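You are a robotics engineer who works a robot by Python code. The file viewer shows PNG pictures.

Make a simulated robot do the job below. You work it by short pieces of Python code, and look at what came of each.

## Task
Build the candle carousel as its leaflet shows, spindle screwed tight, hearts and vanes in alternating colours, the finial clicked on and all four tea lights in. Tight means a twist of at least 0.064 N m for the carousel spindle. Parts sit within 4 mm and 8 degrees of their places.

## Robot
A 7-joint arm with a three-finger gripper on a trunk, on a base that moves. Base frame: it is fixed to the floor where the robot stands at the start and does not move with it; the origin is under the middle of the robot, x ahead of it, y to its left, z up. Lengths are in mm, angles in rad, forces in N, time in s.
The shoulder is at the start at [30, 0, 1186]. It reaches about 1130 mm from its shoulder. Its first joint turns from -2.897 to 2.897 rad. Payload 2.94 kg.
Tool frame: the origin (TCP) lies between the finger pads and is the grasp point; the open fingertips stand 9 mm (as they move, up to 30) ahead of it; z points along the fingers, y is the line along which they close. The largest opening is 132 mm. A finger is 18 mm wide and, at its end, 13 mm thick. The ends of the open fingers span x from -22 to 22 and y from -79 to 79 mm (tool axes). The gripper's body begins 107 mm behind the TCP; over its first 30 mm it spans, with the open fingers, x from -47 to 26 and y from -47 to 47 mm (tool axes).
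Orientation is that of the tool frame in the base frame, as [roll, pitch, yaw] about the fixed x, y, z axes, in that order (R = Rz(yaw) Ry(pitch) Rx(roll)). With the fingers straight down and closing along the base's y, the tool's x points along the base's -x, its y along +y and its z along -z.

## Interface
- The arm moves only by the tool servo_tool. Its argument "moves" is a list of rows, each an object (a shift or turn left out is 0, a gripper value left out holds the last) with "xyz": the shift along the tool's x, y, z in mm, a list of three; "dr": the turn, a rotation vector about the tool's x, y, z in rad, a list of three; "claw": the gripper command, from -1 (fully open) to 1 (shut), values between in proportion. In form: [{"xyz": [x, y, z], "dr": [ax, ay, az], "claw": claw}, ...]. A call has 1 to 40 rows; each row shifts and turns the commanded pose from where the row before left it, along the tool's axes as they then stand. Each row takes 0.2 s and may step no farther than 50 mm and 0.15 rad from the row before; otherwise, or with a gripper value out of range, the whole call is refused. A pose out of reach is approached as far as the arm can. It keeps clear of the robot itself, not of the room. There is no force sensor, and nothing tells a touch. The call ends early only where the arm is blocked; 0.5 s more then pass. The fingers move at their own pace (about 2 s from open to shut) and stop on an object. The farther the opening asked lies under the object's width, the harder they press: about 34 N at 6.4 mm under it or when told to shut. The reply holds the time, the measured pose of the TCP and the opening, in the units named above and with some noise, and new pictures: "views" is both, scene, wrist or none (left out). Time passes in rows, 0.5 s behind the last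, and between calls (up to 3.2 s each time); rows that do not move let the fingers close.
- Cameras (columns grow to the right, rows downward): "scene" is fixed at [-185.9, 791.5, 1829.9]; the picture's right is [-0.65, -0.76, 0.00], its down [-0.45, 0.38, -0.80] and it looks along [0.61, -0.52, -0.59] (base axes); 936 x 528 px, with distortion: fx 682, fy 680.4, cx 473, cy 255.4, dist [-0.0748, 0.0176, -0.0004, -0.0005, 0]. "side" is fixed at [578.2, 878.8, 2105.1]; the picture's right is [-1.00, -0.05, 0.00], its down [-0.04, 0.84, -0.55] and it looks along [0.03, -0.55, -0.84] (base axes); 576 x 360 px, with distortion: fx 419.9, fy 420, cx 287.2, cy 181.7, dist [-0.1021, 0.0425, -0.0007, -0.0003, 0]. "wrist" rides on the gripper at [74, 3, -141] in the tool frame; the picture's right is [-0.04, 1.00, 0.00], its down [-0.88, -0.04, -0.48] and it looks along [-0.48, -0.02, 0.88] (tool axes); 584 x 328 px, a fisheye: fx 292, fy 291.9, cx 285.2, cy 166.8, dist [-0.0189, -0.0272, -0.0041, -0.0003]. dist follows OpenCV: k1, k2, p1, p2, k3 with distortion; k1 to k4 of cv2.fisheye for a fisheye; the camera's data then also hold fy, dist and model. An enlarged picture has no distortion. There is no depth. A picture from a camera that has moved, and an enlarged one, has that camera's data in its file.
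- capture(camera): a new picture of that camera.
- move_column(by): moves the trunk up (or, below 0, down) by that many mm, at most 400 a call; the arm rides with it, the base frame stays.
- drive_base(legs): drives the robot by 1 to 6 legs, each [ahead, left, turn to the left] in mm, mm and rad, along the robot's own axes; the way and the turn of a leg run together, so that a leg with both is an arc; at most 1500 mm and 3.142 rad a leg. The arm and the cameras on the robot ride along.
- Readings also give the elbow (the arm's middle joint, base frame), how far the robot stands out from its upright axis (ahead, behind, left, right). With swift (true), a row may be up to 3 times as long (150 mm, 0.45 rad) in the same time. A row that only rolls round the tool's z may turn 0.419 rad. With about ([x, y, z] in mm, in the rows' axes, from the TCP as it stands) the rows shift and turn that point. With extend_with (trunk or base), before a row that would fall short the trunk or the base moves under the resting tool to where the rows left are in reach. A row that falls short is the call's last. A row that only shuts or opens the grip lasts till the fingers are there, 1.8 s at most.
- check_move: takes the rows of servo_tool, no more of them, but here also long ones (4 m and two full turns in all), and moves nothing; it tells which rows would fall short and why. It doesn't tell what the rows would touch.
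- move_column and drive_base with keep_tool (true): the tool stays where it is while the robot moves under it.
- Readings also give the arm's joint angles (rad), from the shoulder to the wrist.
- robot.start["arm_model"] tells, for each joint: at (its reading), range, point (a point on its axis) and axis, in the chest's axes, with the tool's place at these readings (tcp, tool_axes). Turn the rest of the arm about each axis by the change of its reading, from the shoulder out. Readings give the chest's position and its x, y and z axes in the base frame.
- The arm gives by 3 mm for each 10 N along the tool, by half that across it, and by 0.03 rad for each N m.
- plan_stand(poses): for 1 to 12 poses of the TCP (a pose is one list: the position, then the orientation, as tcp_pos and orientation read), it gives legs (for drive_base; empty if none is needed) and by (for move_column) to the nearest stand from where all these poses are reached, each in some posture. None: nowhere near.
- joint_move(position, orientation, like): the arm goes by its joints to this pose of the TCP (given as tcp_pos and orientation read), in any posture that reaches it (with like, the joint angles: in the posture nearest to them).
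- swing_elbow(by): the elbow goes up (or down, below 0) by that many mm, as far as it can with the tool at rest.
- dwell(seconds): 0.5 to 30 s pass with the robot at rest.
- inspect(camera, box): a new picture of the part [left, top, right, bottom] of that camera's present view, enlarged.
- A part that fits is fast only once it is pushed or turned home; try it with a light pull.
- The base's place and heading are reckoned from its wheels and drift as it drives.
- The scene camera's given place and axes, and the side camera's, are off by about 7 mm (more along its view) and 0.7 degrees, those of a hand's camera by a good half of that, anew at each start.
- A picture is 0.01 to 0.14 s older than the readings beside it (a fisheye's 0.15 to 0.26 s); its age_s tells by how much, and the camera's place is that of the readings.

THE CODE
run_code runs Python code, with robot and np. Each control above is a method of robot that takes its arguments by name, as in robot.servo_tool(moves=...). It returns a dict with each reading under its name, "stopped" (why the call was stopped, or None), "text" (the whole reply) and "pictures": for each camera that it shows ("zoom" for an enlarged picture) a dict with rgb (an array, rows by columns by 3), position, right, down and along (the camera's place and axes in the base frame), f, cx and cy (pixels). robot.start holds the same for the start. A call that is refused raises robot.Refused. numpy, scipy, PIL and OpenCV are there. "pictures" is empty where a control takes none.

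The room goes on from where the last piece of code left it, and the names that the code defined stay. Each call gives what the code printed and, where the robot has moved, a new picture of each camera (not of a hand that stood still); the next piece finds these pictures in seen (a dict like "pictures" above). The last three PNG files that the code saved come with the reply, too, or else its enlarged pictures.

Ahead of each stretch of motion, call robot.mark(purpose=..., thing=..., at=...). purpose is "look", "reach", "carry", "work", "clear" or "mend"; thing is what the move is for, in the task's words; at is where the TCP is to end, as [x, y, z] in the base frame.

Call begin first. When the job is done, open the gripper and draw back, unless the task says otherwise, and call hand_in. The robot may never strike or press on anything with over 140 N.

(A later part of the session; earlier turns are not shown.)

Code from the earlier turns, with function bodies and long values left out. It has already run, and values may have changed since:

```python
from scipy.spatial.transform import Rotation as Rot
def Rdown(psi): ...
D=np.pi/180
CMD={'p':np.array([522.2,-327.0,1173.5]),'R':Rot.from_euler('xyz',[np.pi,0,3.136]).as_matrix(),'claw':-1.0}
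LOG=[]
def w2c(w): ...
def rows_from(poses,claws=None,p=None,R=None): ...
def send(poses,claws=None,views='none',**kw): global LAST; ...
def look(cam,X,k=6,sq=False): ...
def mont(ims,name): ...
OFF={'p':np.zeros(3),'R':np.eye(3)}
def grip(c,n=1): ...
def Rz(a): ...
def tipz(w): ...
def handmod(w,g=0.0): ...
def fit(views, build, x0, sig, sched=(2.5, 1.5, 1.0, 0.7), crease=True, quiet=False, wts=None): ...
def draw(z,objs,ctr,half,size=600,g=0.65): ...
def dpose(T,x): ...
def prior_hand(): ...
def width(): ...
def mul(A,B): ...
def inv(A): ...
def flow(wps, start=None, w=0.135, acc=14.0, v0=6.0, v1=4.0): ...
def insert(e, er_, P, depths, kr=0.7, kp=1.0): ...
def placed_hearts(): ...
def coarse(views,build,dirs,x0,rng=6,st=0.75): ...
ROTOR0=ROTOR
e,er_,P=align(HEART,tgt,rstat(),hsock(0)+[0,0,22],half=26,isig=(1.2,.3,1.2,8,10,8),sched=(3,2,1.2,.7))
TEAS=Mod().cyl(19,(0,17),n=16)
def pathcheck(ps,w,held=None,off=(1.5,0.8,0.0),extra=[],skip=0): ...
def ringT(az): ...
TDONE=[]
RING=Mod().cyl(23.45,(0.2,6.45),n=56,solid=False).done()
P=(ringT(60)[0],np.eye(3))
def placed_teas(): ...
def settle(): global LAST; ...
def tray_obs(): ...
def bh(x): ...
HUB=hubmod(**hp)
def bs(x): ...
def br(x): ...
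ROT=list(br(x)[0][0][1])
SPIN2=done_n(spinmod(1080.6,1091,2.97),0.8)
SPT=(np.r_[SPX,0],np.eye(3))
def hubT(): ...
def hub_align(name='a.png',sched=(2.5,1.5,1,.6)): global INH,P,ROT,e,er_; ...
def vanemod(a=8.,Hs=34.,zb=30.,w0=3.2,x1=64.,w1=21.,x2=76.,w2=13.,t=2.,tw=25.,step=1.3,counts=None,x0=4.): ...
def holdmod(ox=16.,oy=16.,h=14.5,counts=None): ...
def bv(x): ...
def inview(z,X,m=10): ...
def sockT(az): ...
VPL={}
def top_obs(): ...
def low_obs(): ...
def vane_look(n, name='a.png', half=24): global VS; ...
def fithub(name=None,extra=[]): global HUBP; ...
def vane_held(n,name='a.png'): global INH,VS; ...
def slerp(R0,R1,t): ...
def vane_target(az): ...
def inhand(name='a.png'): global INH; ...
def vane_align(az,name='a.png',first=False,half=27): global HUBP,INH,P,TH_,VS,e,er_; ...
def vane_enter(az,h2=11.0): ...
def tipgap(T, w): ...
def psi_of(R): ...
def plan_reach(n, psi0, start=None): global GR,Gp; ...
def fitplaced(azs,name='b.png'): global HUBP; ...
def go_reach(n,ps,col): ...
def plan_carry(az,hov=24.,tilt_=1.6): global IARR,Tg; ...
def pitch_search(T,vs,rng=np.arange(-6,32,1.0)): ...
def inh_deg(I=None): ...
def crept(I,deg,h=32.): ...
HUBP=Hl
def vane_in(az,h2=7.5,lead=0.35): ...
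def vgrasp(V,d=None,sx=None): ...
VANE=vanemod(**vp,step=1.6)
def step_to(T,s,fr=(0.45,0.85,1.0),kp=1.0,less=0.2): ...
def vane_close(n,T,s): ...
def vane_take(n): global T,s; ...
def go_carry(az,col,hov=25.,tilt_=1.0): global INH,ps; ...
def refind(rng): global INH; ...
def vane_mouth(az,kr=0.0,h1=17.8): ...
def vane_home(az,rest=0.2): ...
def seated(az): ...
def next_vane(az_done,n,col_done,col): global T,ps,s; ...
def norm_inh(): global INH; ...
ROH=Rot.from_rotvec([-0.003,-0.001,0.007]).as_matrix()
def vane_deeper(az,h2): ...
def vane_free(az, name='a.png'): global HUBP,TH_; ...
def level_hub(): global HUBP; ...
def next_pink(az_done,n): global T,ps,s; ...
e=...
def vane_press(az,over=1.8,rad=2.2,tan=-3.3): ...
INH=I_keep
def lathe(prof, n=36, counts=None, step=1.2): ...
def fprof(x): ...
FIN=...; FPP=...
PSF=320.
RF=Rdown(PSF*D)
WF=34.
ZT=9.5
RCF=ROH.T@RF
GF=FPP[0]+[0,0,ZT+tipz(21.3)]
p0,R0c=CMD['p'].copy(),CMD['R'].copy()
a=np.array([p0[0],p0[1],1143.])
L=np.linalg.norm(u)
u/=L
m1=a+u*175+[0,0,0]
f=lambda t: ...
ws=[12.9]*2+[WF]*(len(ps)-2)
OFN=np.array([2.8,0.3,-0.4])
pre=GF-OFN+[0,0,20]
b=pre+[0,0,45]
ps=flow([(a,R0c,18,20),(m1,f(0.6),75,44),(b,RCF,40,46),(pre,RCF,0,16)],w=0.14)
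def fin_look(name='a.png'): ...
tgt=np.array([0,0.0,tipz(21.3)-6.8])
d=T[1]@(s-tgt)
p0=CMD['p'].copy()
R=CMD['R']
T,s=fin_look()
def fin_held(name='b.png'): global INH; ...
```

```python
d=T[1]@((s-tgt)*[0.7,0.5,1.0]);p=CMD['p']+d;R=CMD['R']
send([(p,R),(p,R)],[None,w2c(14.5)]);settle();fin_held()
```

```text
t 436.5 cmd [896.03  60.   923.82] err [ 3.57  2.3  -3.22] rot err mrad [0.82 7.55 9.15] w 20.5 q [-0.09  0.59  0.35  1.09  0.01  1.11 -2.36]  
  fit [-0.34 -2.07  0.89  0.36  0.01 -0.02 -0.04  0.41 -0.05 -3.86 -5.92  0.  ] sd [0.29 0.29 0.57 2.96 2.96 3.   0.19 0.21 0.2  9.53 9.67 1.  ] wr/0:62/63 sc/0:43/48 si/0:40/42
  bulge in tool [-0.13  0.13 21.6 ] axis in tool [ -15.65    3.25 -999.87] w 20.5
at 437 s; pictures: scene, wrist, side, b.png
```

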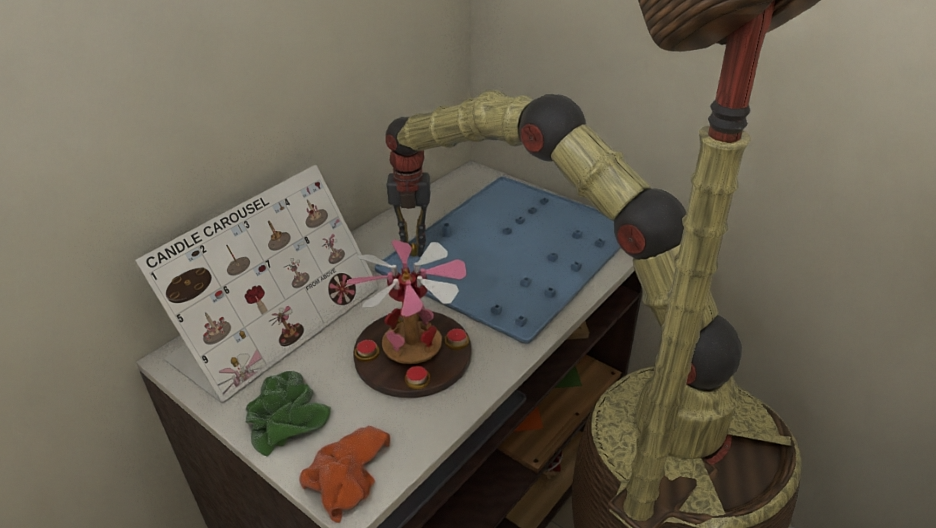

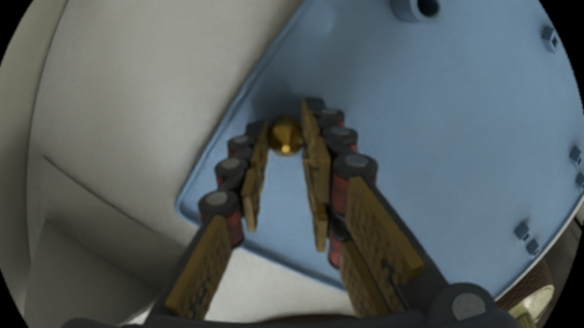

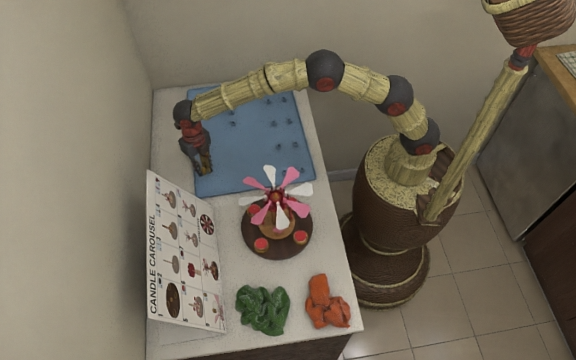

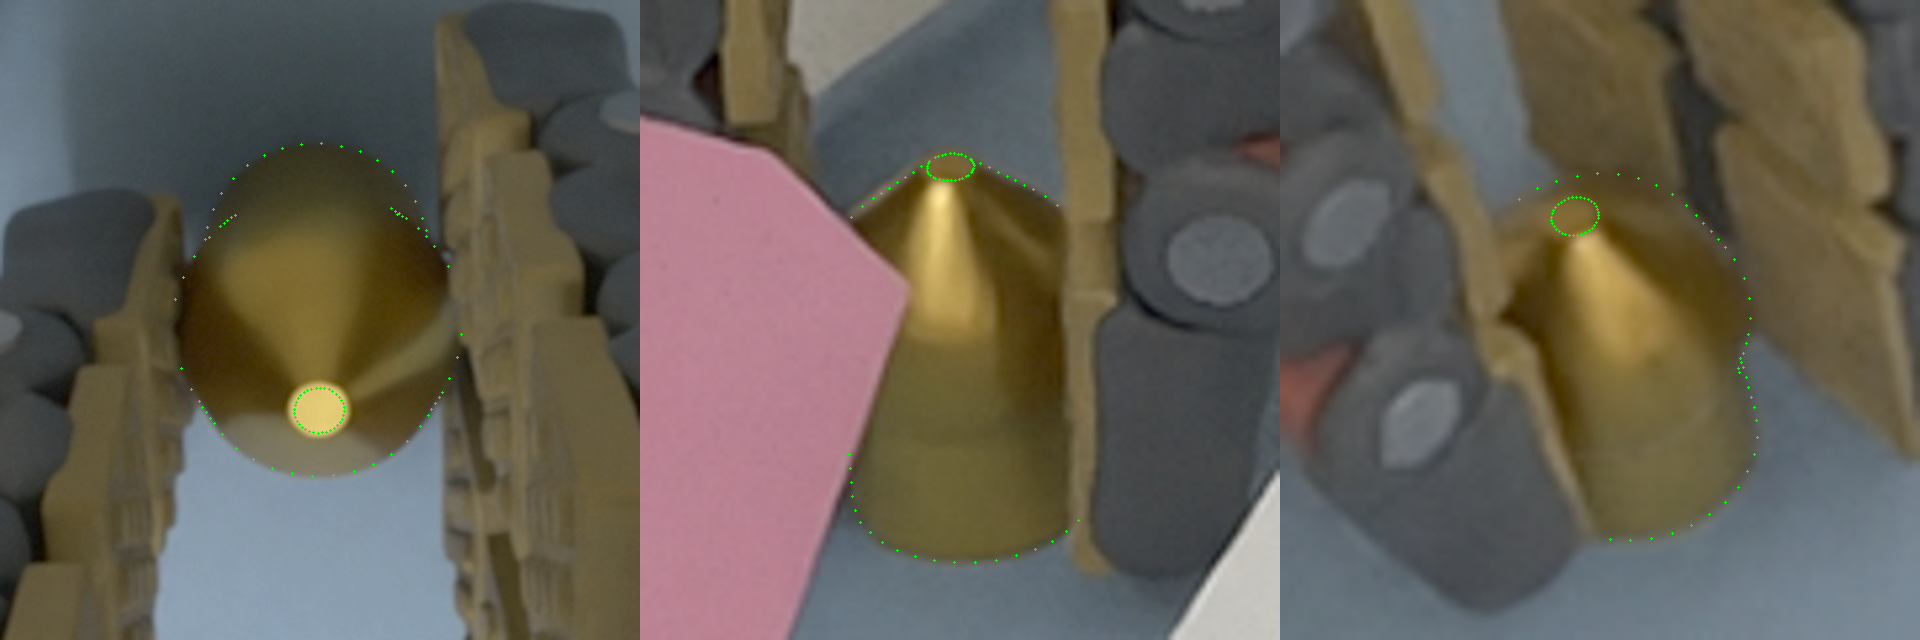

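```python
FIN=lathe([(9.0,0),(9.0,9.5),(10.88,15.9),(8.9,22.8),(2.0,29.95)])
print(SPT)
INH=(INH[0],INH[1]);ax=INH[1][:,2]*[0.7,0.7,1];ax/=np.linalg.norm(ax)
rv=np.cross([0,0,-1.],ax);Rin=Rot.from_rotvec(rv).as_matrix()@np.diag([1.,-1,-1]);bul=INH[0]+INH[1]@[0,0,16];INH=(bul-Rin@[0,0,16],Rin)
PINAX=SPT[1][:,2];SEAT=SPT[0]+PINAX*(1080.6-SPT[0][2])/PINAX[2];print('seat',SEAT,1000*PINAX[:2])
FT=(SEAT,Rot.from_rotvec(np.cross([0,0,1.],PINAX)).as_matrix()@Rz(PSF*D))
Tg=mul(FT,inv(INH));OHF=np.array([3.4,-1.2,-1.5]);tg=Tg[0]-OHF;Rt=Rot.from_rotvec([-0.003,-0.001,0.007]).as_matrix().T@Tg[1]
p0=CMD['p'].copy();R0c=CMD['R'].copy();zt=1156.;b=np.r_[tg[:2],zt];u=(b-p0)*[1,1,0];L=np.linalg.norm(u);u/=L
ps=flow([(p0+[0,0,36],R0c,12,18),(np.r_[(b-u*170)[:2],zt],Rt,60,44),(b,Rt,14,36),(tg+[0,0,17.5],Rt,0,12)],v0=5,w=0.14)
print(np.array([np.r_[p,psi_of(R)] for p,R in ps]))
c=pathcheck(ps,20.5,held=(FIN,INH),extra=placed_hearts()+placed_teas()+top_obs(),off=OHF);assert c>4
r=robot.check_move(moves=rows_from(ps,None));assert 'every row' in r['text'],r['text']
def fin_align(name='a.png',first=False,half=26):
    global e,er_,P,INH,TH_,VS
    T0_=prior_hand();hm=handmod(width(),0.6);I0=mul(INH,(np.array([0,0,16.]),np.eye(3)));dn=(np.array([0,0,-16.]),np.eye(3))
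    ctr=mul(T0_,INH)[0]+[0,0,6];vs=[look('scene',ctr),look('side',ctr),look('wrist',ctr,2.2)];VS=vs
    def build(x):
        T=dpose(T0_,x[:6]);Q=mul(T,mul(dpose(I0,x[6:12]),dn));Hh=dpose(HUBP,x[12:18]);Sp=(SPT[0]+x[18:21],SPT[1])
        return [(FIN,Q,1),(HUB,Hh,1),(SPIN2,Sp,1)]+[(VANE,mul(Hh,mul(inv(HUBP),VPL[a])),1) for a in VPL]+[(RING,ringT(a),1) for a in TDONE]+[(TEAS,ringT(a),0) for a in TDONE]+[(ROTOR0,ROT,0)]+[(m,T_,0) for _,m,T_ in placed_hearts()]+[(hm,T,0)],T
    x=np.zeros(21);x[:3]=[-0.2,-1.5,0.2]
    x=coarse(vs[2:],build,np.eye(21)[:2],x,rng=3.75 if first else 2.25)
    x=fit(vs,build,x,[1.5,1.5,1.2,4,4,4, .25,.25,.6,20,20,1, .3,.3,.3,4,4,8, .25,.25,.25],(2,1.4,1,.6));objs,T=build(x);INH=mul(dpose(I0,x[6:12]),dn);TH_=T
    OFF['p']=T[0]-CMD['p'];OFF['R']=T[1]@CMD['R'].T
    P=objs[0][1];h=(P[0]-SEAT-x[18:21])@PINAX;e=np.r_[(P[0]-SEAT-x[18:21]-h*PINAX)[:2],h];er_=np.cross(PINAX,P[1][:,2])
    print('  off',OFF['p'],1000*Rot.from_matrix(OFF['R']).as_rotvec(),'| base - seat',e,'tilt deg',np.degrees(er_[:2]),'bulge in tool',INH[0]+INH[1]@[0,0,16],'spindle shift',x[18:21],'hub shift',x[12:15],'w',width())
    mont([draw(z_,objs,ctr,half,640,0.55) for z_ in vs],name)
robot.mark(purpose='carry',thing='finial',at=list(Tg[0]))
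send(ps);settle();fin_align(first=True)
```

```text
(array([633.71, 258.  ,   0.  ]), array([[1., 0., 0.],
       [0., 1., 0.],
       [0., 0., 1.]]))
seat [ 633.71  258.   1080.6 ] [0. 0.]
[[ 896.03   60.    934.21  -40.4 ]
 [ 895.9    60.1   951.18  -40.4 ]
 [ 891.23   63.6   966.93  -40.4 ]
 [ 878.82   72.91  985.91  -40.4 ]
 [ 860.03   87.02 1014.42  -40.4 ]
 [ 838.91  102.86 1046.44  -40.4 ]
 [ 817.8   118.71 1078.47  -40.4 ]
 [ 796.68  134.56 1110.48  -40.4 ]
 [ 772.59  152.63 1137.32  -40.4 ]
 [ 747.69  171.31 1151.22  -40.4 ]
 [ 720.88  191.44 1155.96  -40.4 ]
 [ 693.72  211.82 1156.    -40.4 ]
 [ 666.71  232.09 1156.    -40.4 ]
 [ 646.27  247.43 1156.    -40.4 ]
 [ 635.33  255.63 1154.8   -40.4 ]
 [ 630.7   259.1  1146.07  -40.4 ]
 [ 630.7   259.1  1137.2   -40.4 ]]
  clearance {'v330': (17.0, 16), 'v285': (17.2, 16), 'v375': (16.6, 16), 'v240': (16.9, 16), 'rotor': (26.5, 16), 'spindle': (6.5, 16), 'hub': (27.7, 16), 'spin2': (7.1, 16), 'v60': (16.4, 16), 'v195': (16.4, 16), 'v105': (16.2, 16), 'v150': (16.2, 16)} rows 17
t 440.8 cmd [ 630.7  259.1 1137.2] err [ 5.2  2.4 -1.6] rot err mrad [2.83 3.3  8.12] w 20.5 q [-0.51  0.    0.33  1.51  0.02  1.29 -1.94]  
  coarse 4.43 (np.float64(0.75), np.float64(-0.75))
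  fit [  0.53  -1.85  -0.22  -0.2   -1.07  -0.76  -0.02   0.03  -0.71 -34.05  -2.52   0.     0.01   0.02  -0.     0.21   0.23   0.24   0.06  -0.02   0.18] sd [0.08 0.08 0.13 0.76 0.87 0.6  0.09 0.07 0.15 7.08 7.39 1.   0.04 0.03 0.04 0.5  0.51 0.37 0.12 0.1  0.15] sc/0:71/85 sc/1:342/373 sc/2:81/99 sc/3:117/162 sc/4:178/200 sc/5:169/225 sc/6:174/197 sc/7:154/181 sc/8:105/109 sc/9:16/17 sc/10:122/195 si/0:46/56 si/1:320/385 si/2:31/38 si/4:192/197 si/5:184/195 si/6:115/130 si/7:150/158 si/8:150/173 si/9:117/144 si/10:58/60 si/13:12/14 si/14:37/41 wr/0:82/90 wr/1:200/241 wr/2:19/30 wr/3:132/151 wr/4:114/165 wr/5:9/26 wr/6:6/6 wr/7:94/145 wr/8:68/76 wr/9:77/134 wr/10:106/127 wr/11:26/28 wr/13:37/38 wr/14:14/14
  off [ 4.62 -0.83 -1.18] [2.58 1.6  7.92] | base - seat [ 0.65  0.2  18.36] tilt deg [-1.08  1.51] bulge in tool [-0.15  0.16 20.89] spindle shift [ 0.06 -0.02  0.18] hub shift [ 0.01  0.02 -0.  ] w 20.5
at 441 s; pictures: scene, wrist, side, a.png
```

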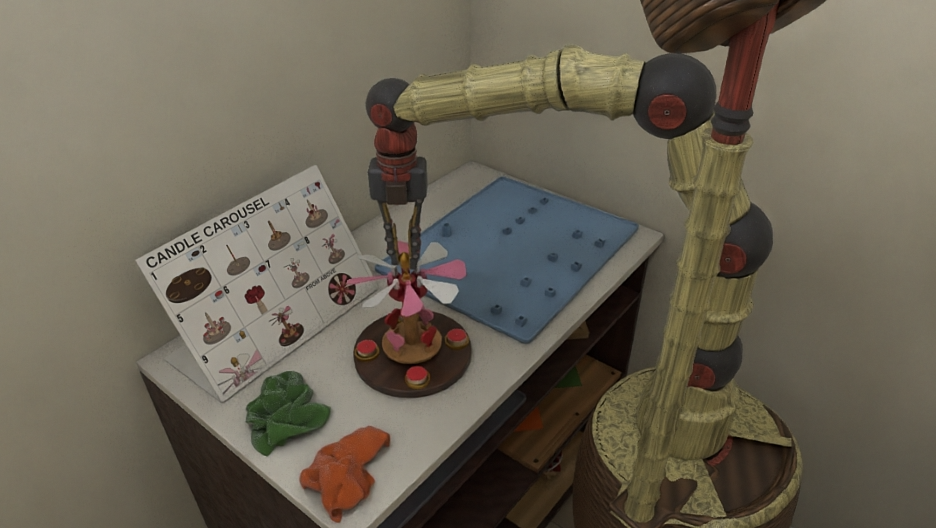

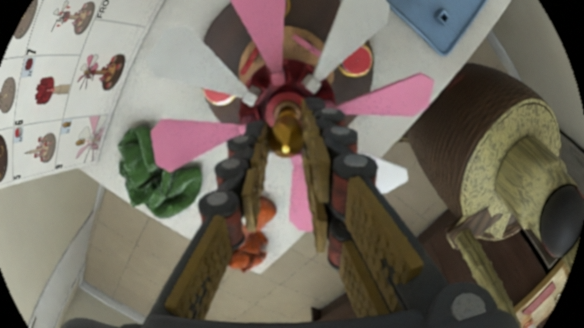

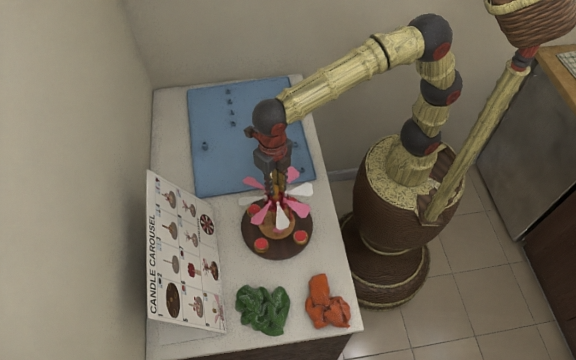

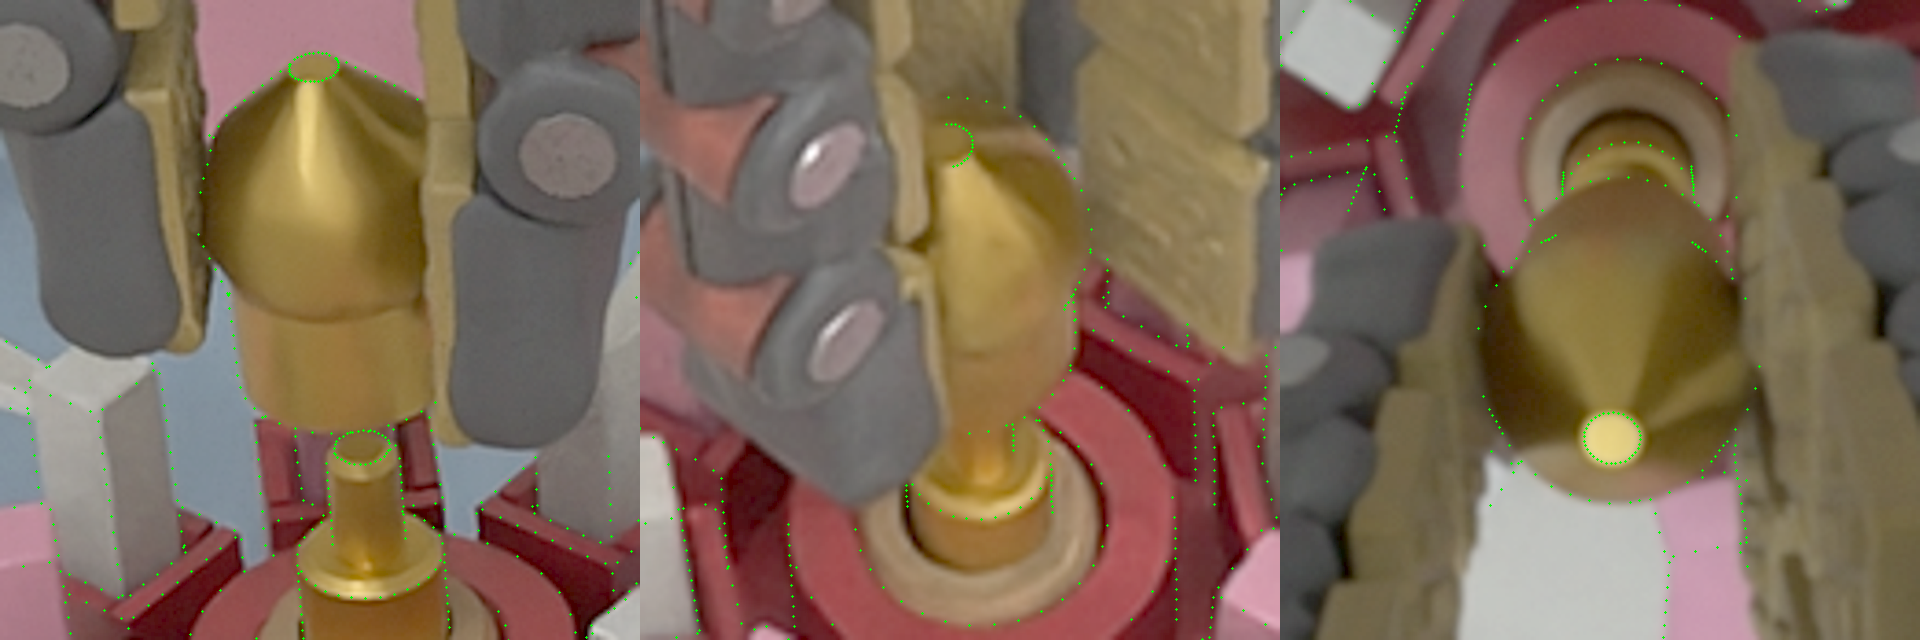

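```python
for k in range(2):
    fin_align();print(1000*INH[1][:,2])
```

```text
coarse 4.48 (np.float64(0.75), np.float64(-0.75))
  fit [ 0.53 -1.86 -0.24 -0.04 -1.32 -1.13 -0.01  0.03 -0.06 -5.75  0.19 -0.   -0.    0.02 -0.    0.16  0.15  0.19  0.06  0.02  0.17] sd [0.08 0.08 0.13 0.75 0.85 0.59 0.09 0.07 0.15 6.54 7.24 1.   0.04 0.03 0.04 0.5  0.52 0.37 0.12 0.1  0.14] sc/0:80/85 sc/1:336/373 sc/2:84/99 sc/3:125/162 sc/4:182/200 sc/5:160/225 sc/6:169/197 sc/7:165/181 sc/8:103/109 sc/9:16/17 sc/10:123/195 si/0:45/55 si/1:323/383 si/2:33/38 si/4:193/197 si/5:185/195 si/6:116/130 si/7:152/158 si/8:154/173 si/9:112/144 si/10:58/60 si/13:10/14 si/14:37/41 wr/0:83/90 wr/1:201/241 wr/2:22/31 wr/3:131/151 wr/4:110/164 wr/5:9/26 wr/6:6/6 wr/7:92/146 wr/8:70/76 wr/9:83/134 wr/10:110/132 wr/11:26/28 wr/13:38/38 wr/14:14/14
  off [ 4.62 -0.83 -1.2 ] [2.74 1.35 7.56] | base - seat [ 0.58  0.07 18.42] tilt deg [-1.33  1.7 ] bulge in tool [-0.16  0.18 20.83] spindle shift [0.06 0.02 0.17] hub shift [-0.    0.02 -0.  ] w 20.5
[  -8.63  -37.52 -999.26]
  coarse 4.48 (np.float64(0.75), np.float64(-0.75))
  fit [ 0.53 -1.84 -0.25 -0.06 -1.33 -1.07 -0.01  0.01 -0.01 -0.99  0.12 -0.    0.    0.02  0.    0.19  0.14  0.24  0.06  0.01  0.16] sd [0.08 0.08 0.13 0.75 0.85 0.59 0.09 0.07 0.15 6.54 7.34 1.   0.04 0.03 0.04 0.49 0.52 0.37 0.12 0.1  0.14] sc/0:78/85 sc/1:343/373 sc/2:83/99 sc/3:129/162 sc/4:176/200 sc/5:161/225 sc/6:171/197 sc/7:161/181 sc/8:103/109 sc/9:16/17 sc/10:128/195 si/0:43/55 si/1:330/383 si/2:31/38 si/4:194/197 si/5:186/195 si/6:116/130 si/7:151/158 si/8:151/173 si/9:113/144 si/10:57/60 si/13:10/14 si/14:36/41 wr/0:82/90 wr/1:198/241 wr/2:20/31 wr/3:128/151 wr/4:101/165 wr/5:9/26 wr/6:6/6 wr/7:89/146 wr/8:71/76 wr/9:85/134 wr/10:111/132 wr/11:26/28 wr/13:38/38 wr/14:14/14
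  off [ 4.61 -0.82 -1.21] [2.72 1.33 7.62] | base - seat [ 0.55  0.07 18.42] tilt deg [-1.38  1.73] bulge in tool [-0.17  0.2  20.82] spindle shift [0.06 0.01 0.16] hub shift [0.   0.02 0.  ] w 20.5
[  -8.75  -38.51 -999.22]
at 441 s; pictures: a.png
```

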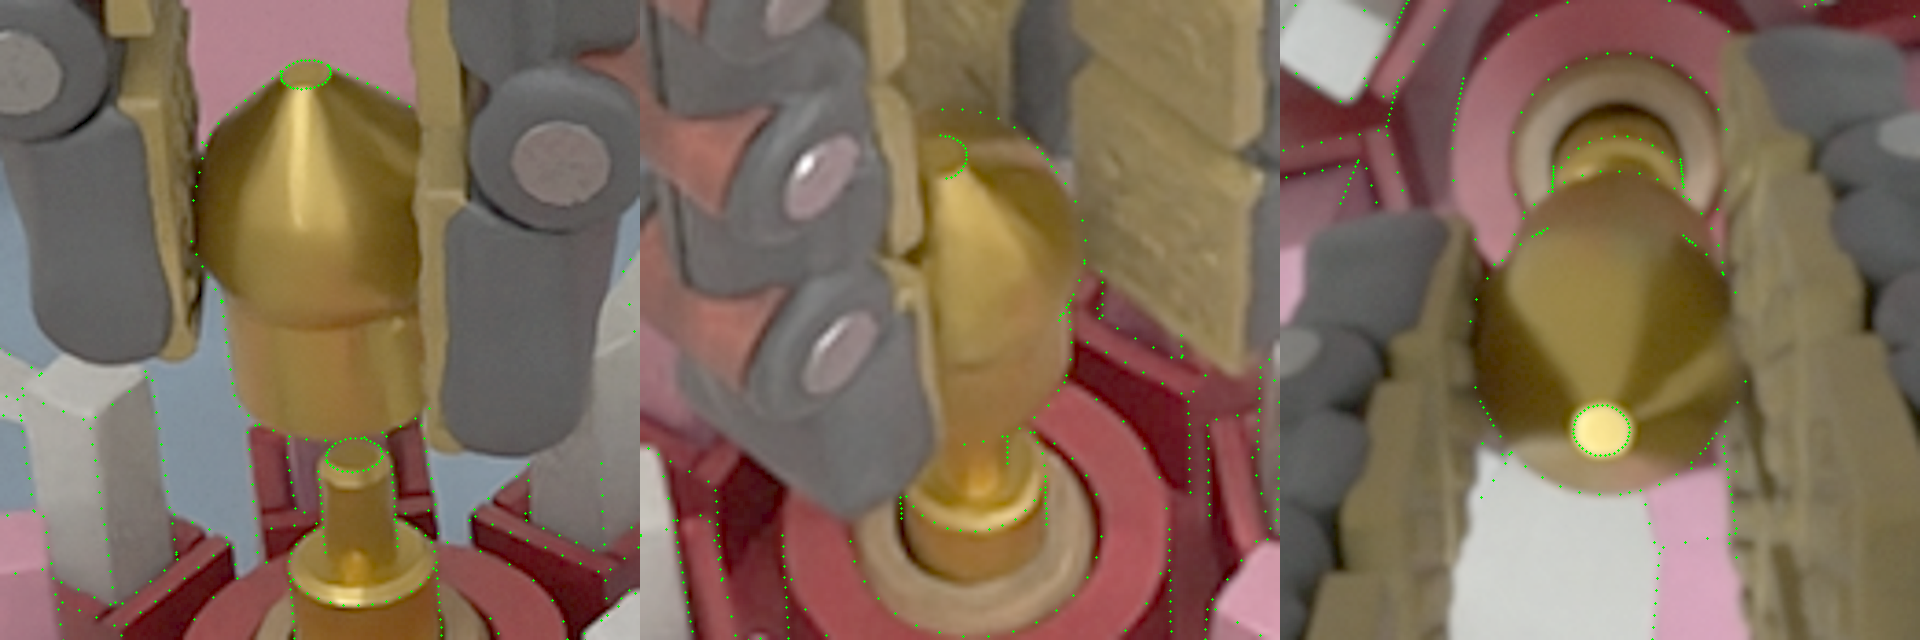

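```python
h=e[2];insert(e,er_,P,[(h-12.0)*0.5,h-12.0],kr=0.9,kp=0.95);settle();fin_align();print(1000*INH[1][:,2],tipgap(TH_,20.5))
```

```text
t 442.2 cmd [ 629.18  258.24 1130.78] err [ 3.92  0.56 -2.48] rot err mrad [-3.27  5.36  8.82] w 20.5 q [-0.51 -0.02  0.35  1.55  0.02  1.25 -1.95]  
  coarse 4.37 (np.float64(0.75), np.float64(0.0))
  fit [ 0.45 -1.59 -0.05 -0.43 -0.02 -1.14 -0.1  -0.05  0.06  1.46 -5.27  0.    0.02 -0.02 -0.    0.44  0.13  0.28  0.2   0.03  0.09] sd [0.07 0.08 0.13 0.74 0.83 0.58 0.09 0.07 0.15 6.48 7.28 1.   0.04 0.03 0.04 0.47 0.5  0.36 0.14 0.12 0.17] sc/0:76/86 sc/1:317/350 sc/2:44/56 sc/3:96/134 sc/4:164/189 sc/5:165/225 sc/6:205/229 sc/7:170/181 sc/8:113/120 sc/9:28/29 sc/10:121/195 si/0:47/51 si/1:318/374 si/2:15/21 si/4:195/197 si/5:179/185 si/6:109/137 si/7:153/164 si/8:161/173 si/9:126/151 si/10:42/47 si/13:12/14 si/14:37/41 wr/0:82/90 wr/1:191/252 wr/2:10/19 wr/3:124/147 wr/4:90/141 wr/5:6/18 wr/6:6/9 wr/7:110/146 wr/8:75/87 wr/9:71/131 wr/10:95/110 wr/11:35/46 wr/13:36/37 wr/14:20/20
  off [ 4.06 -1.64 -1.83] [-3.68  5.27  8.22] | base - seat [-0.92 -0.89 11.39] tilt deg [-0.24  0.59] bulge in tool [-0.27  0.15 20.88] spindle shift [0.2  0.03 0.09] hub shift [ 0.02 -0.02 -0.  ] w 20.5
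[  -3.48  -37.05 -999.31] (np.float64(9.2), np.float64(19.23), {285: np.float64(12.54), 375: np.float64(13.72), 195: np.float64(13.37), 105: np.float64(14.38), 60: np.float64(14.16), 150: np.float64(13.14), 330: np.float64(13.65), 240: np.float64(12.77)})
at 443 s; pictures: scene, wrist, side, a.png
```

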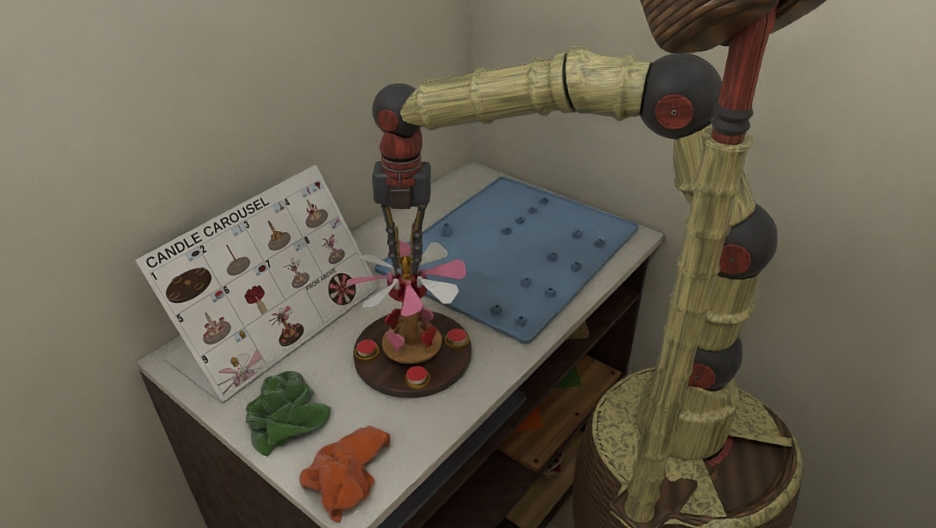

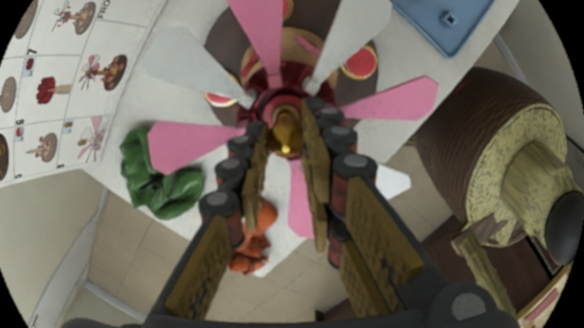

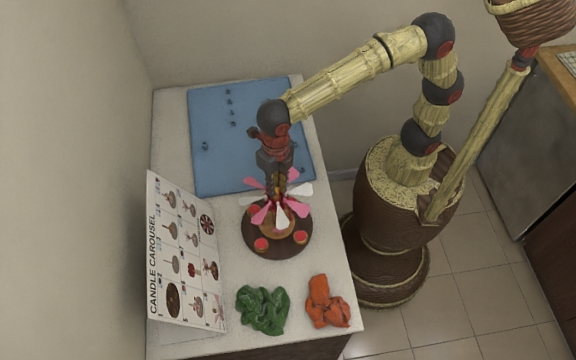

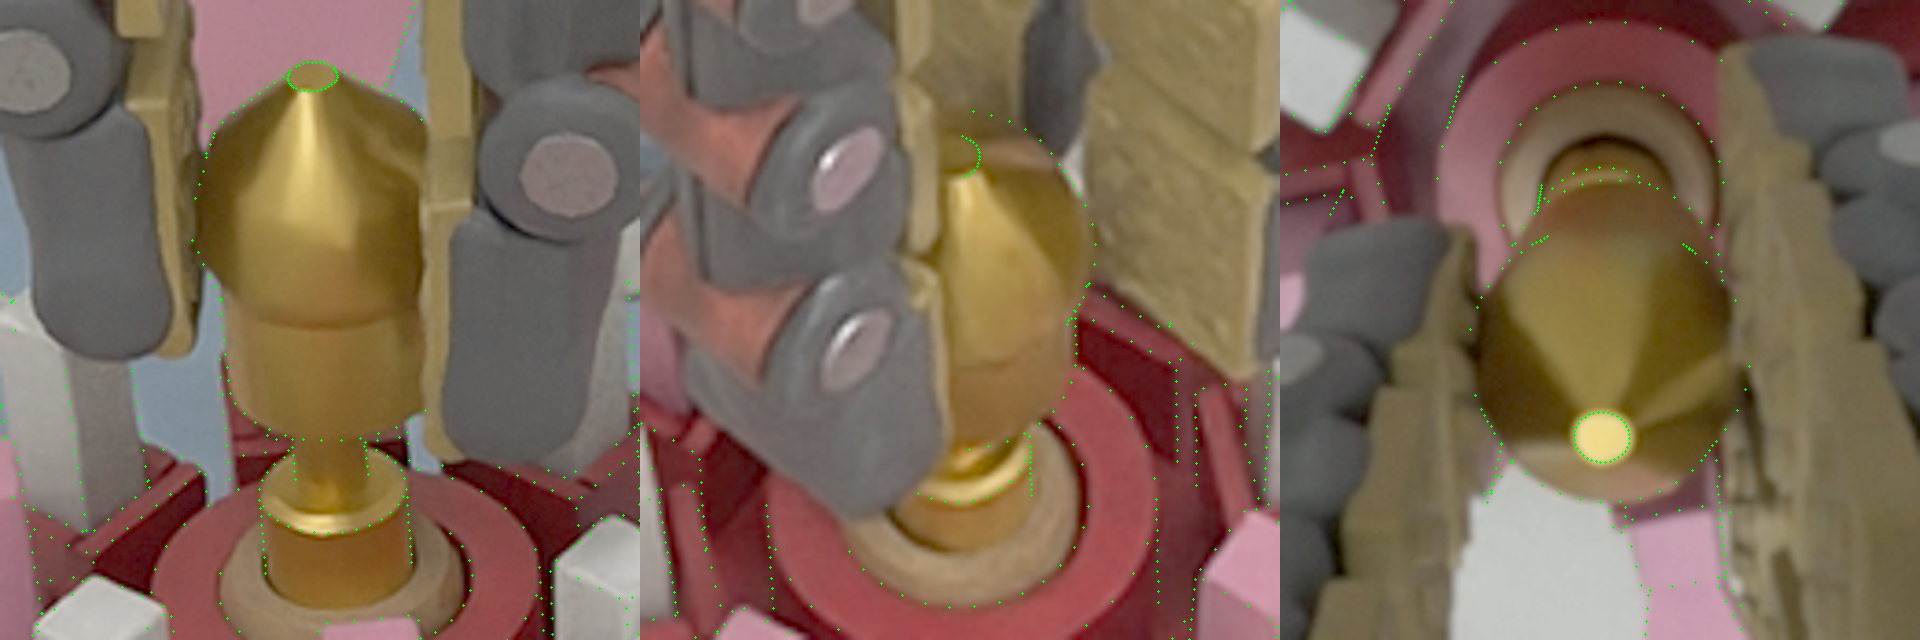

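```python
h=e[2];p0=CMD['p'].copy();R=CMD['R'];d0=np.array([0.7,0.65,0])
send([(p0+d0+[0,0,z-h],R) for z in (11.2,10.0,8.0)]);settle();fin_align();print(1000*INH[1][:,2],tipgap(TH_,20.5))
```

```text
t 443.6 cmd [ 629.88  258.89 1127.39] err [ 2.72 -0.19 -1.19] rot err mrad [-3.27  5.36  8.82] w 20.5 q [-0.51 -0.02  0.35  1.55  0.02  1.24 -1.94]  
  coarse 4.38 (np.float64(0.75), np.float64(0.0))
  fit [ 0.42 -1.27  0.3  -0.18 -0.79 -0.61 -0.01  0.08 -0.05 -4.2   0.17  0.   -0.05  0.02 -0.04 -0.27 -0.24  0.2   0.08 -0.01  0.03] sd [0.07 0.07 0.13 0.72 0.84 0.59 0.09 0.07 0.15 6.2  7.2  1.   0.04 0.03 0.04 0.48 0.5  0.36 0.14 0.12 0.18] sc/0:80/85 sc/1:303/331 sc/2:40/46 sc/3:92/126 sc/4:162/182 sc/5:149/225 sc/6:193/229 sc/7:161/181 sc/8:119/124 sc/9:31/32 sc/10:124/195 si/0:45/51 si/1:302/353 si/2:15/17 si/4:192/195 si/5:172/178 si/6:121/142 si/7:162/169 si/8:151/173 si/9:133/151 si/10:40/44 si/13:13/14 si/14:37/41 wr/0:81/90 wr/1:191/250 wr/2:7/17 wr/3:125/146 wr/4:85/137 wr/5:7/21 wr/6:6/9 wr/7:95/144 wr/8:75/84 wr/9:82/130 wr/10:96/111 wr/11:31/44 wr/13:36/36 wr/14:20/20
  off [ 3.21 -1.33 -0.87] [-3.43  4.91  8.1 ] | base - seat [-1.03  0.01  9.07] tilt deg [-0.41  0.71] bulge in tool [-0.28  0.23 20.82] spindle shift [ 0.08 -0.01  0.03] hub shift [-0.05  0.02 -0.04] w 20.5
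[  -3.66  -41.25 -999.14] (np.float64(7.5), np.float64(16.85), {285: np.float64(10.26), 375: np.float64(11.76), 195: np.float64(11.53), 105: np.float64(12.05), 60: np.float64(12.05), 150: np.float64(11.3), 330: np.float64(11.29), 240: np.float64(11.05)})
at 444 s; pictures: scene, wrist, side, a.png
```

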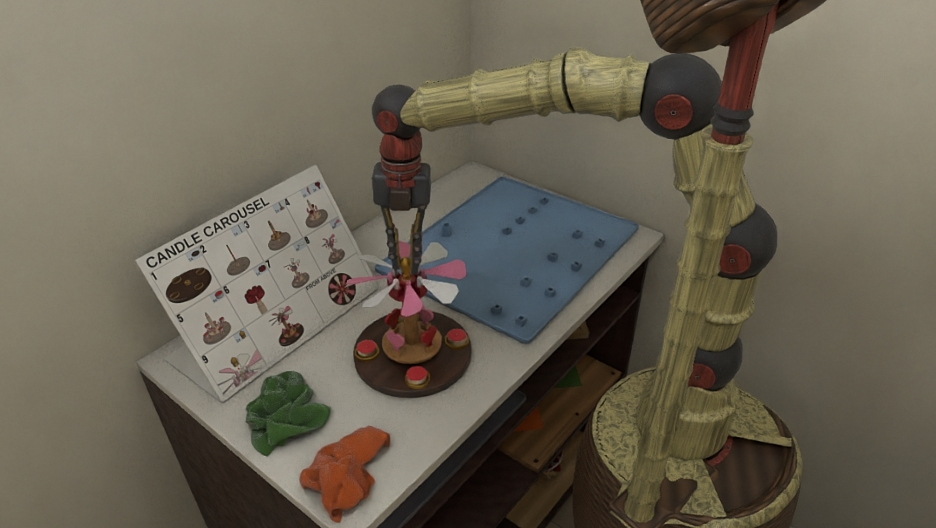

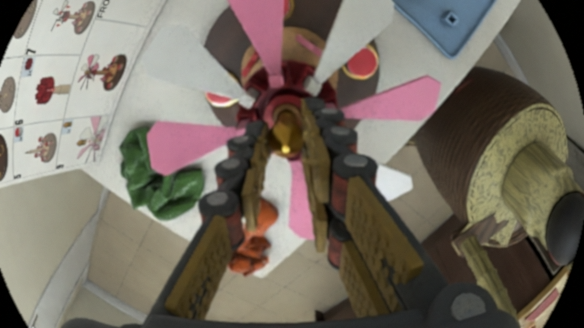

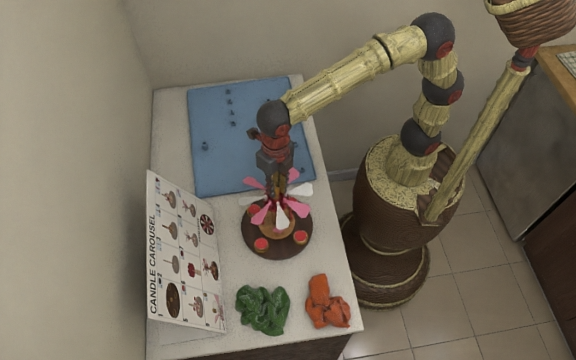

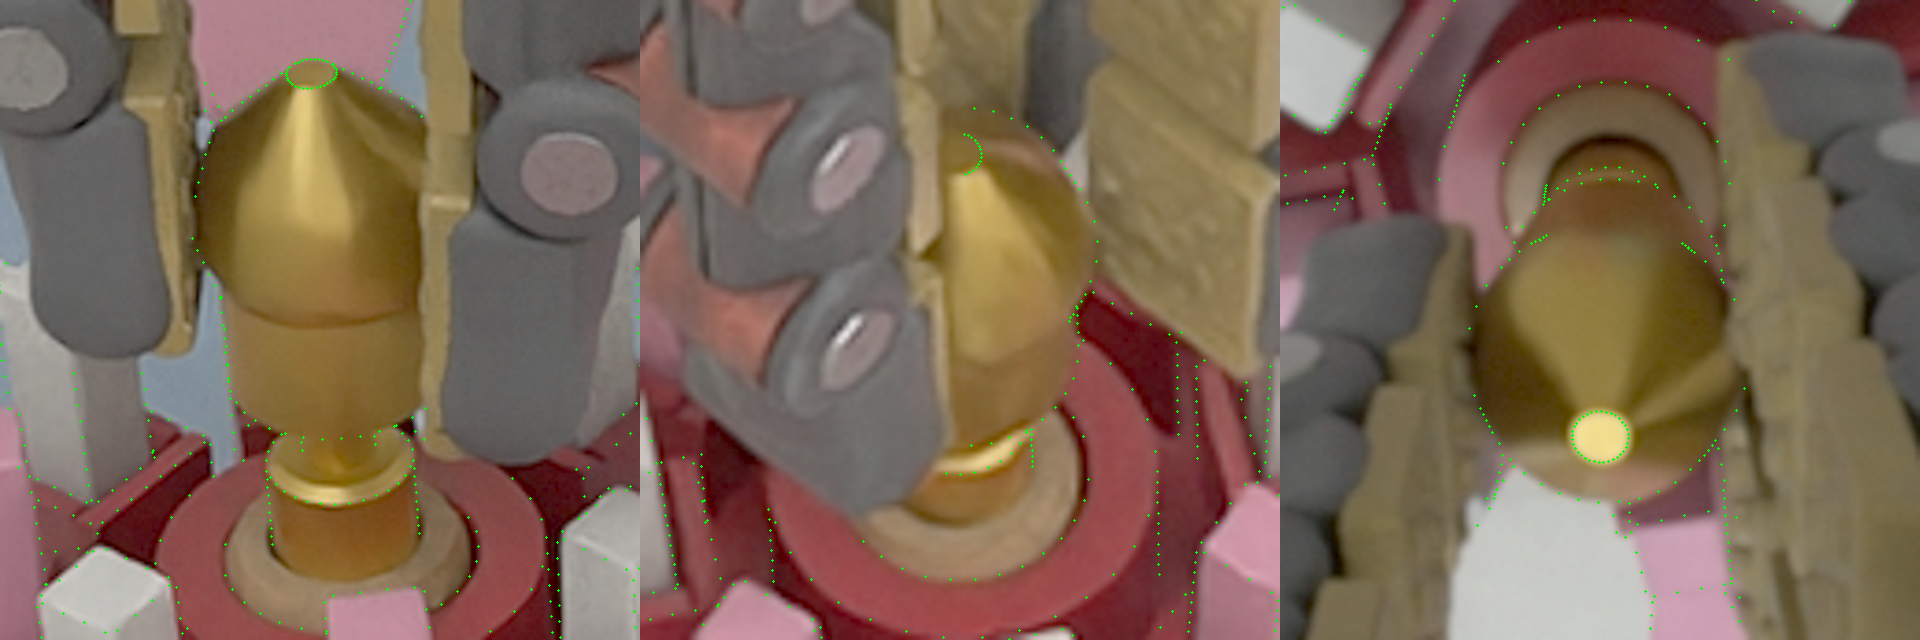

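```python
h=e[2];p0=CMD['p'].copy();R=CMD['R'];d0=np.array([0.85,0.0,0])
send([(p0+d0+[0,0,z-h],R) for z in (9.0,7.8,6.0)]);settle();fin_align();print(1000*INH[1][:,2],tipgap(TH_,20.5))
```

```text
t 445.0 cmd [ 630.73  258.89 1124.32] err [ 3.57  0.31 -0.92] rot err mrad [-2.75  7.53  9.83] w 20.5 q [-0.51 -0.02  0.35  1.55  0.02  1.24 -1.94]  
  coarse 4.32 (np.float64(0.75), np.float64(0.0))
  fit [ 0.03 -0.84 -0.77 -1.3  -1.49 -1.45  0.08  0.03  0.01 -0.38  5.73  0.   -0.04  0.07  0.06  0.13  0.07  0.25  0.02  0.03  0.07] sd [0.07 0.07 0.13 0.72 0.85 0.59 0.09 0.07 0.15 6.29 7.63 1.   0.04 0.03 0.04 0.48 0.49 0.35 0.18 0.14 0.21] sc/0:70/85 sc/1:295/318 sc/2:31/36 sc/3:101/126 sc/4:154/171 sc/5:165/225 sc/6:205/229 sc/7:167/181 sc/8:126/131 sc/9:33/38 sc/10:125/195 si/0:45/49 si/1:267/319 si/2:8/10 si/4:189/192 si/5:172/175 si/6:124/142 si/7:166/169 si/8:151/173 si/9:125/148 si/10:42/45 si/13:13/14 si/14:37/41 wr/0:77/90 wr/1:199/244 wr/3:125/144 wr/4:100/139 wr/5:7/21 wr/6:8/12 wr/7:86/124 wr/8:68/75 wr/9:73/130 wr/10:88/103 wr/11:36/44 wr/13:39/39 wr/14:18/18
  off [ 3.47 -0.59 -1.33] [-5.74  6.67  8.43] | base - seat [0.19 0.49 5.49] tilt deg [-0.77  0.57] bulge in tool [-0.2   0.26 20.83] spindle shift [0.02 0.03 0.07] hub shift [-0.04  0.07  0.06] w 20.5
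[  -9.38  -41.63 -999.09] (np.float64(6.64), np.float64(13.43), {285: np.float64(6.96), 375: np.float64(8.43), 195: np.float64(8.5), 105: np.float64(8.78), 60: np.float64(8.7), 150: np.float64(8.0), 330: np.float64(8.29), 240: np.float64(7.65)})
at 446 s; pictures: scene, wrist, side, a.png
```

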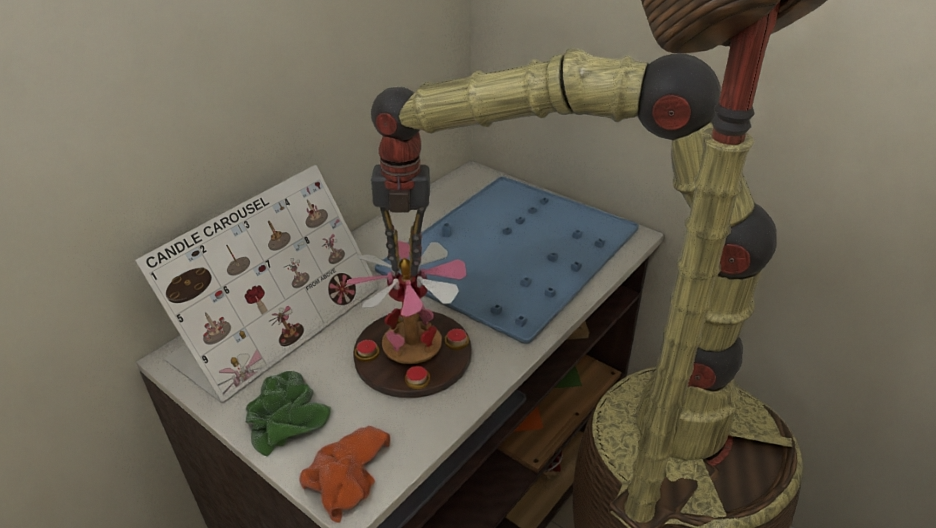

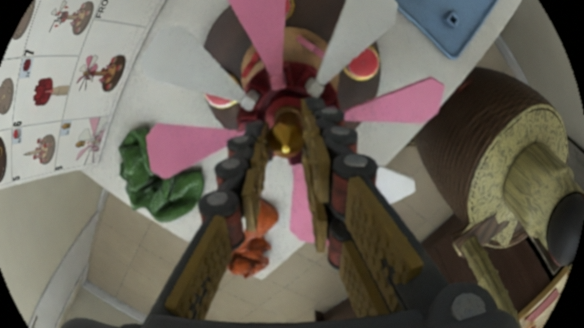

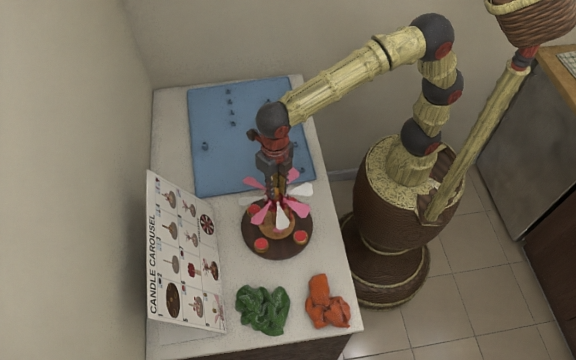

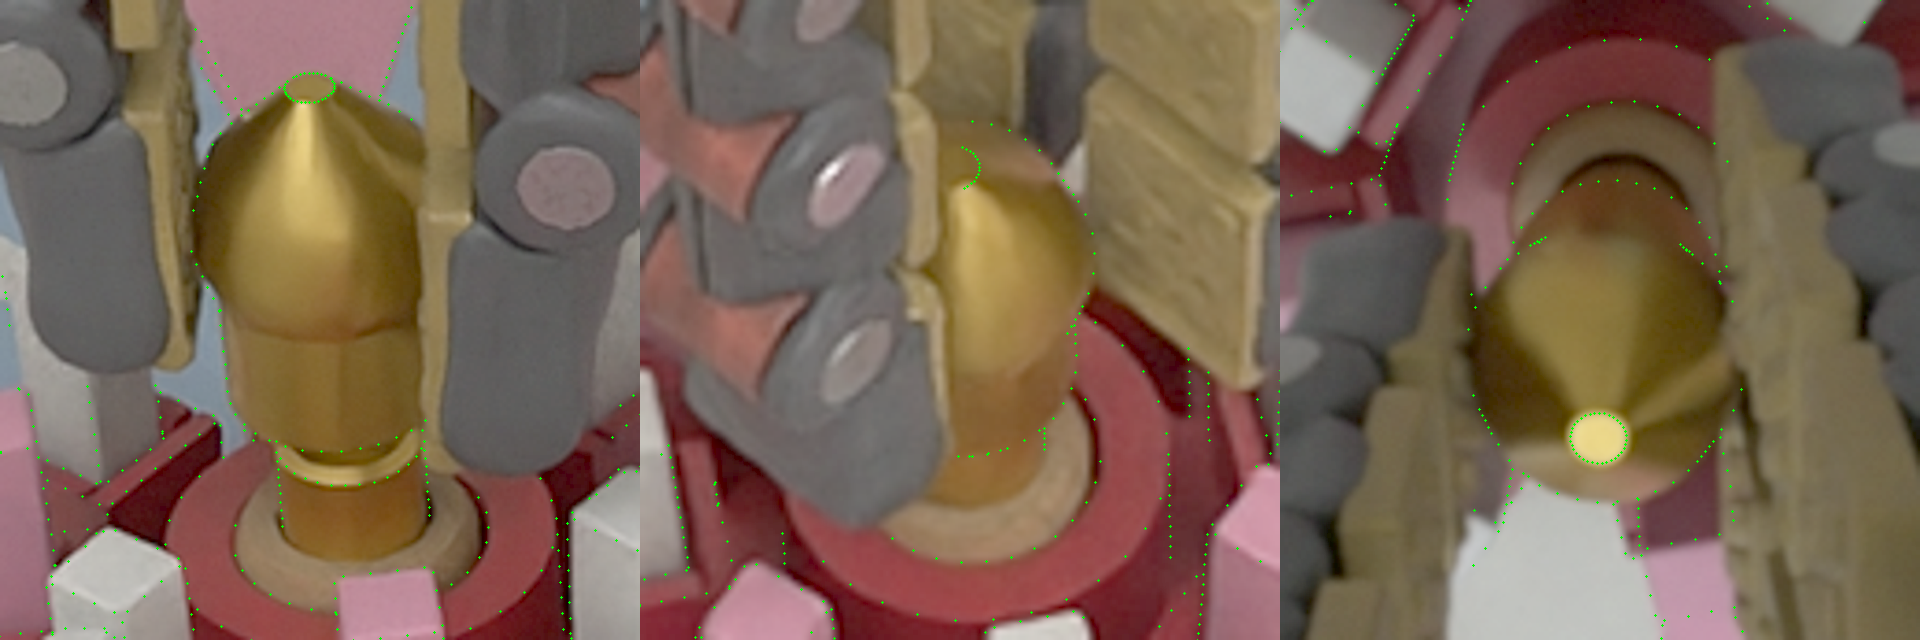

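```python
h=e[2];p0=CMD['p'].copy();R=CMD['R'];d0=np.array([-0.2,-0.3,0]);Z0=p0[2]-h   # commanded height at which it just meets the shoulder
robot.mark(purpose='work',thing='finial',at=list(p0+OFF['p']+d0-[0,0,h]))
send([(p0+d0+[0,0,z-h],R) for z in (3.3,1.2,-0.8,-2.5,-4.0)]);settle();fin_align();print(Z0,1000*INH[1][:,2],tipgap(TH_,20.5))
```

```text
t 446.7 cmd [ 630.53  258.59 1114.83] err [3.67 1.51 4.07] rot err mrad [-0.33  4.19  9.8 ] w 20.5 q [-0.51 -0.02  0.36  1.55  0.02  1.22 -1.95]  
  coarse 4.3 (np.float64(0.75), np.float64(-0.75))
  fit [ 0.19 -1.91 -0.08 -1.56  0.   -0.93 -0.06 -0.04 -0.07  3.29  1.8   0.   -0.01  0.04 -0.07 -0.43 -0.22  0.1  -0.    0.    0.  ] sd [0.07 0.07 0.13 0.7  0.84 0.58 0.09 0.07 0.15 6.68 7.68 1.   0.04 0.03 0.04 0.48 0.47 0.35 0.22 0.17 0.25] sc/0:71/86 sc/1:276/303 sc/2:11/12 sc/3:89/120 sc/4:146/163 sc/5:162/220 sc/6:201/229 sc/7:154/179 sc/8:143/154 sc/9:45/50 sc/10:124/191 si/0:42/50 si/1:256/309 si/4:185/188 si/5:166/169 si/6:120/148 si/7:164/179 si/8:153/173 si/9:117/148 si/10:39/43 si/13:12/14 si/14:34/41 wr/0:75/90 wr/1:201/251 wr/3:121/141 wr/4:92/131 wr/5:5/15 wr/6:7/13 wr/7:75/107 wr/8:74/88 wr/9:88/128 wr/10:75/98 wr/11:33/47 wr/13:38/38 wr/14:20/20
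  off [ 3.23 -0.72  3.43] [-2.13  3.11  8.72] | base - seat [-0.06  0.3   0.9 ] tilt deg [-0.49  0.17] bulge in tool [-0.26  0.22 20.76] spindle shift [-0.  0.  0.] hub shift [-0.01  0.04 -0.07] w 20.5
1118.8254613789418 [ -11.18  -38.34 -999.2 ] (np.float64(7.05), np.float64(8.77), {285: np.float64(2.51), 375: np.float64(4.17), 195: np.float64(3.73), 105: np.float64(6.81), 60: np.float64(4.51), 150: np.float64(3.47), 330: np.float64(8.58), 240: np.float64(3.07)})
at 447 s; pictures: scene, wrist, side, a.png
```

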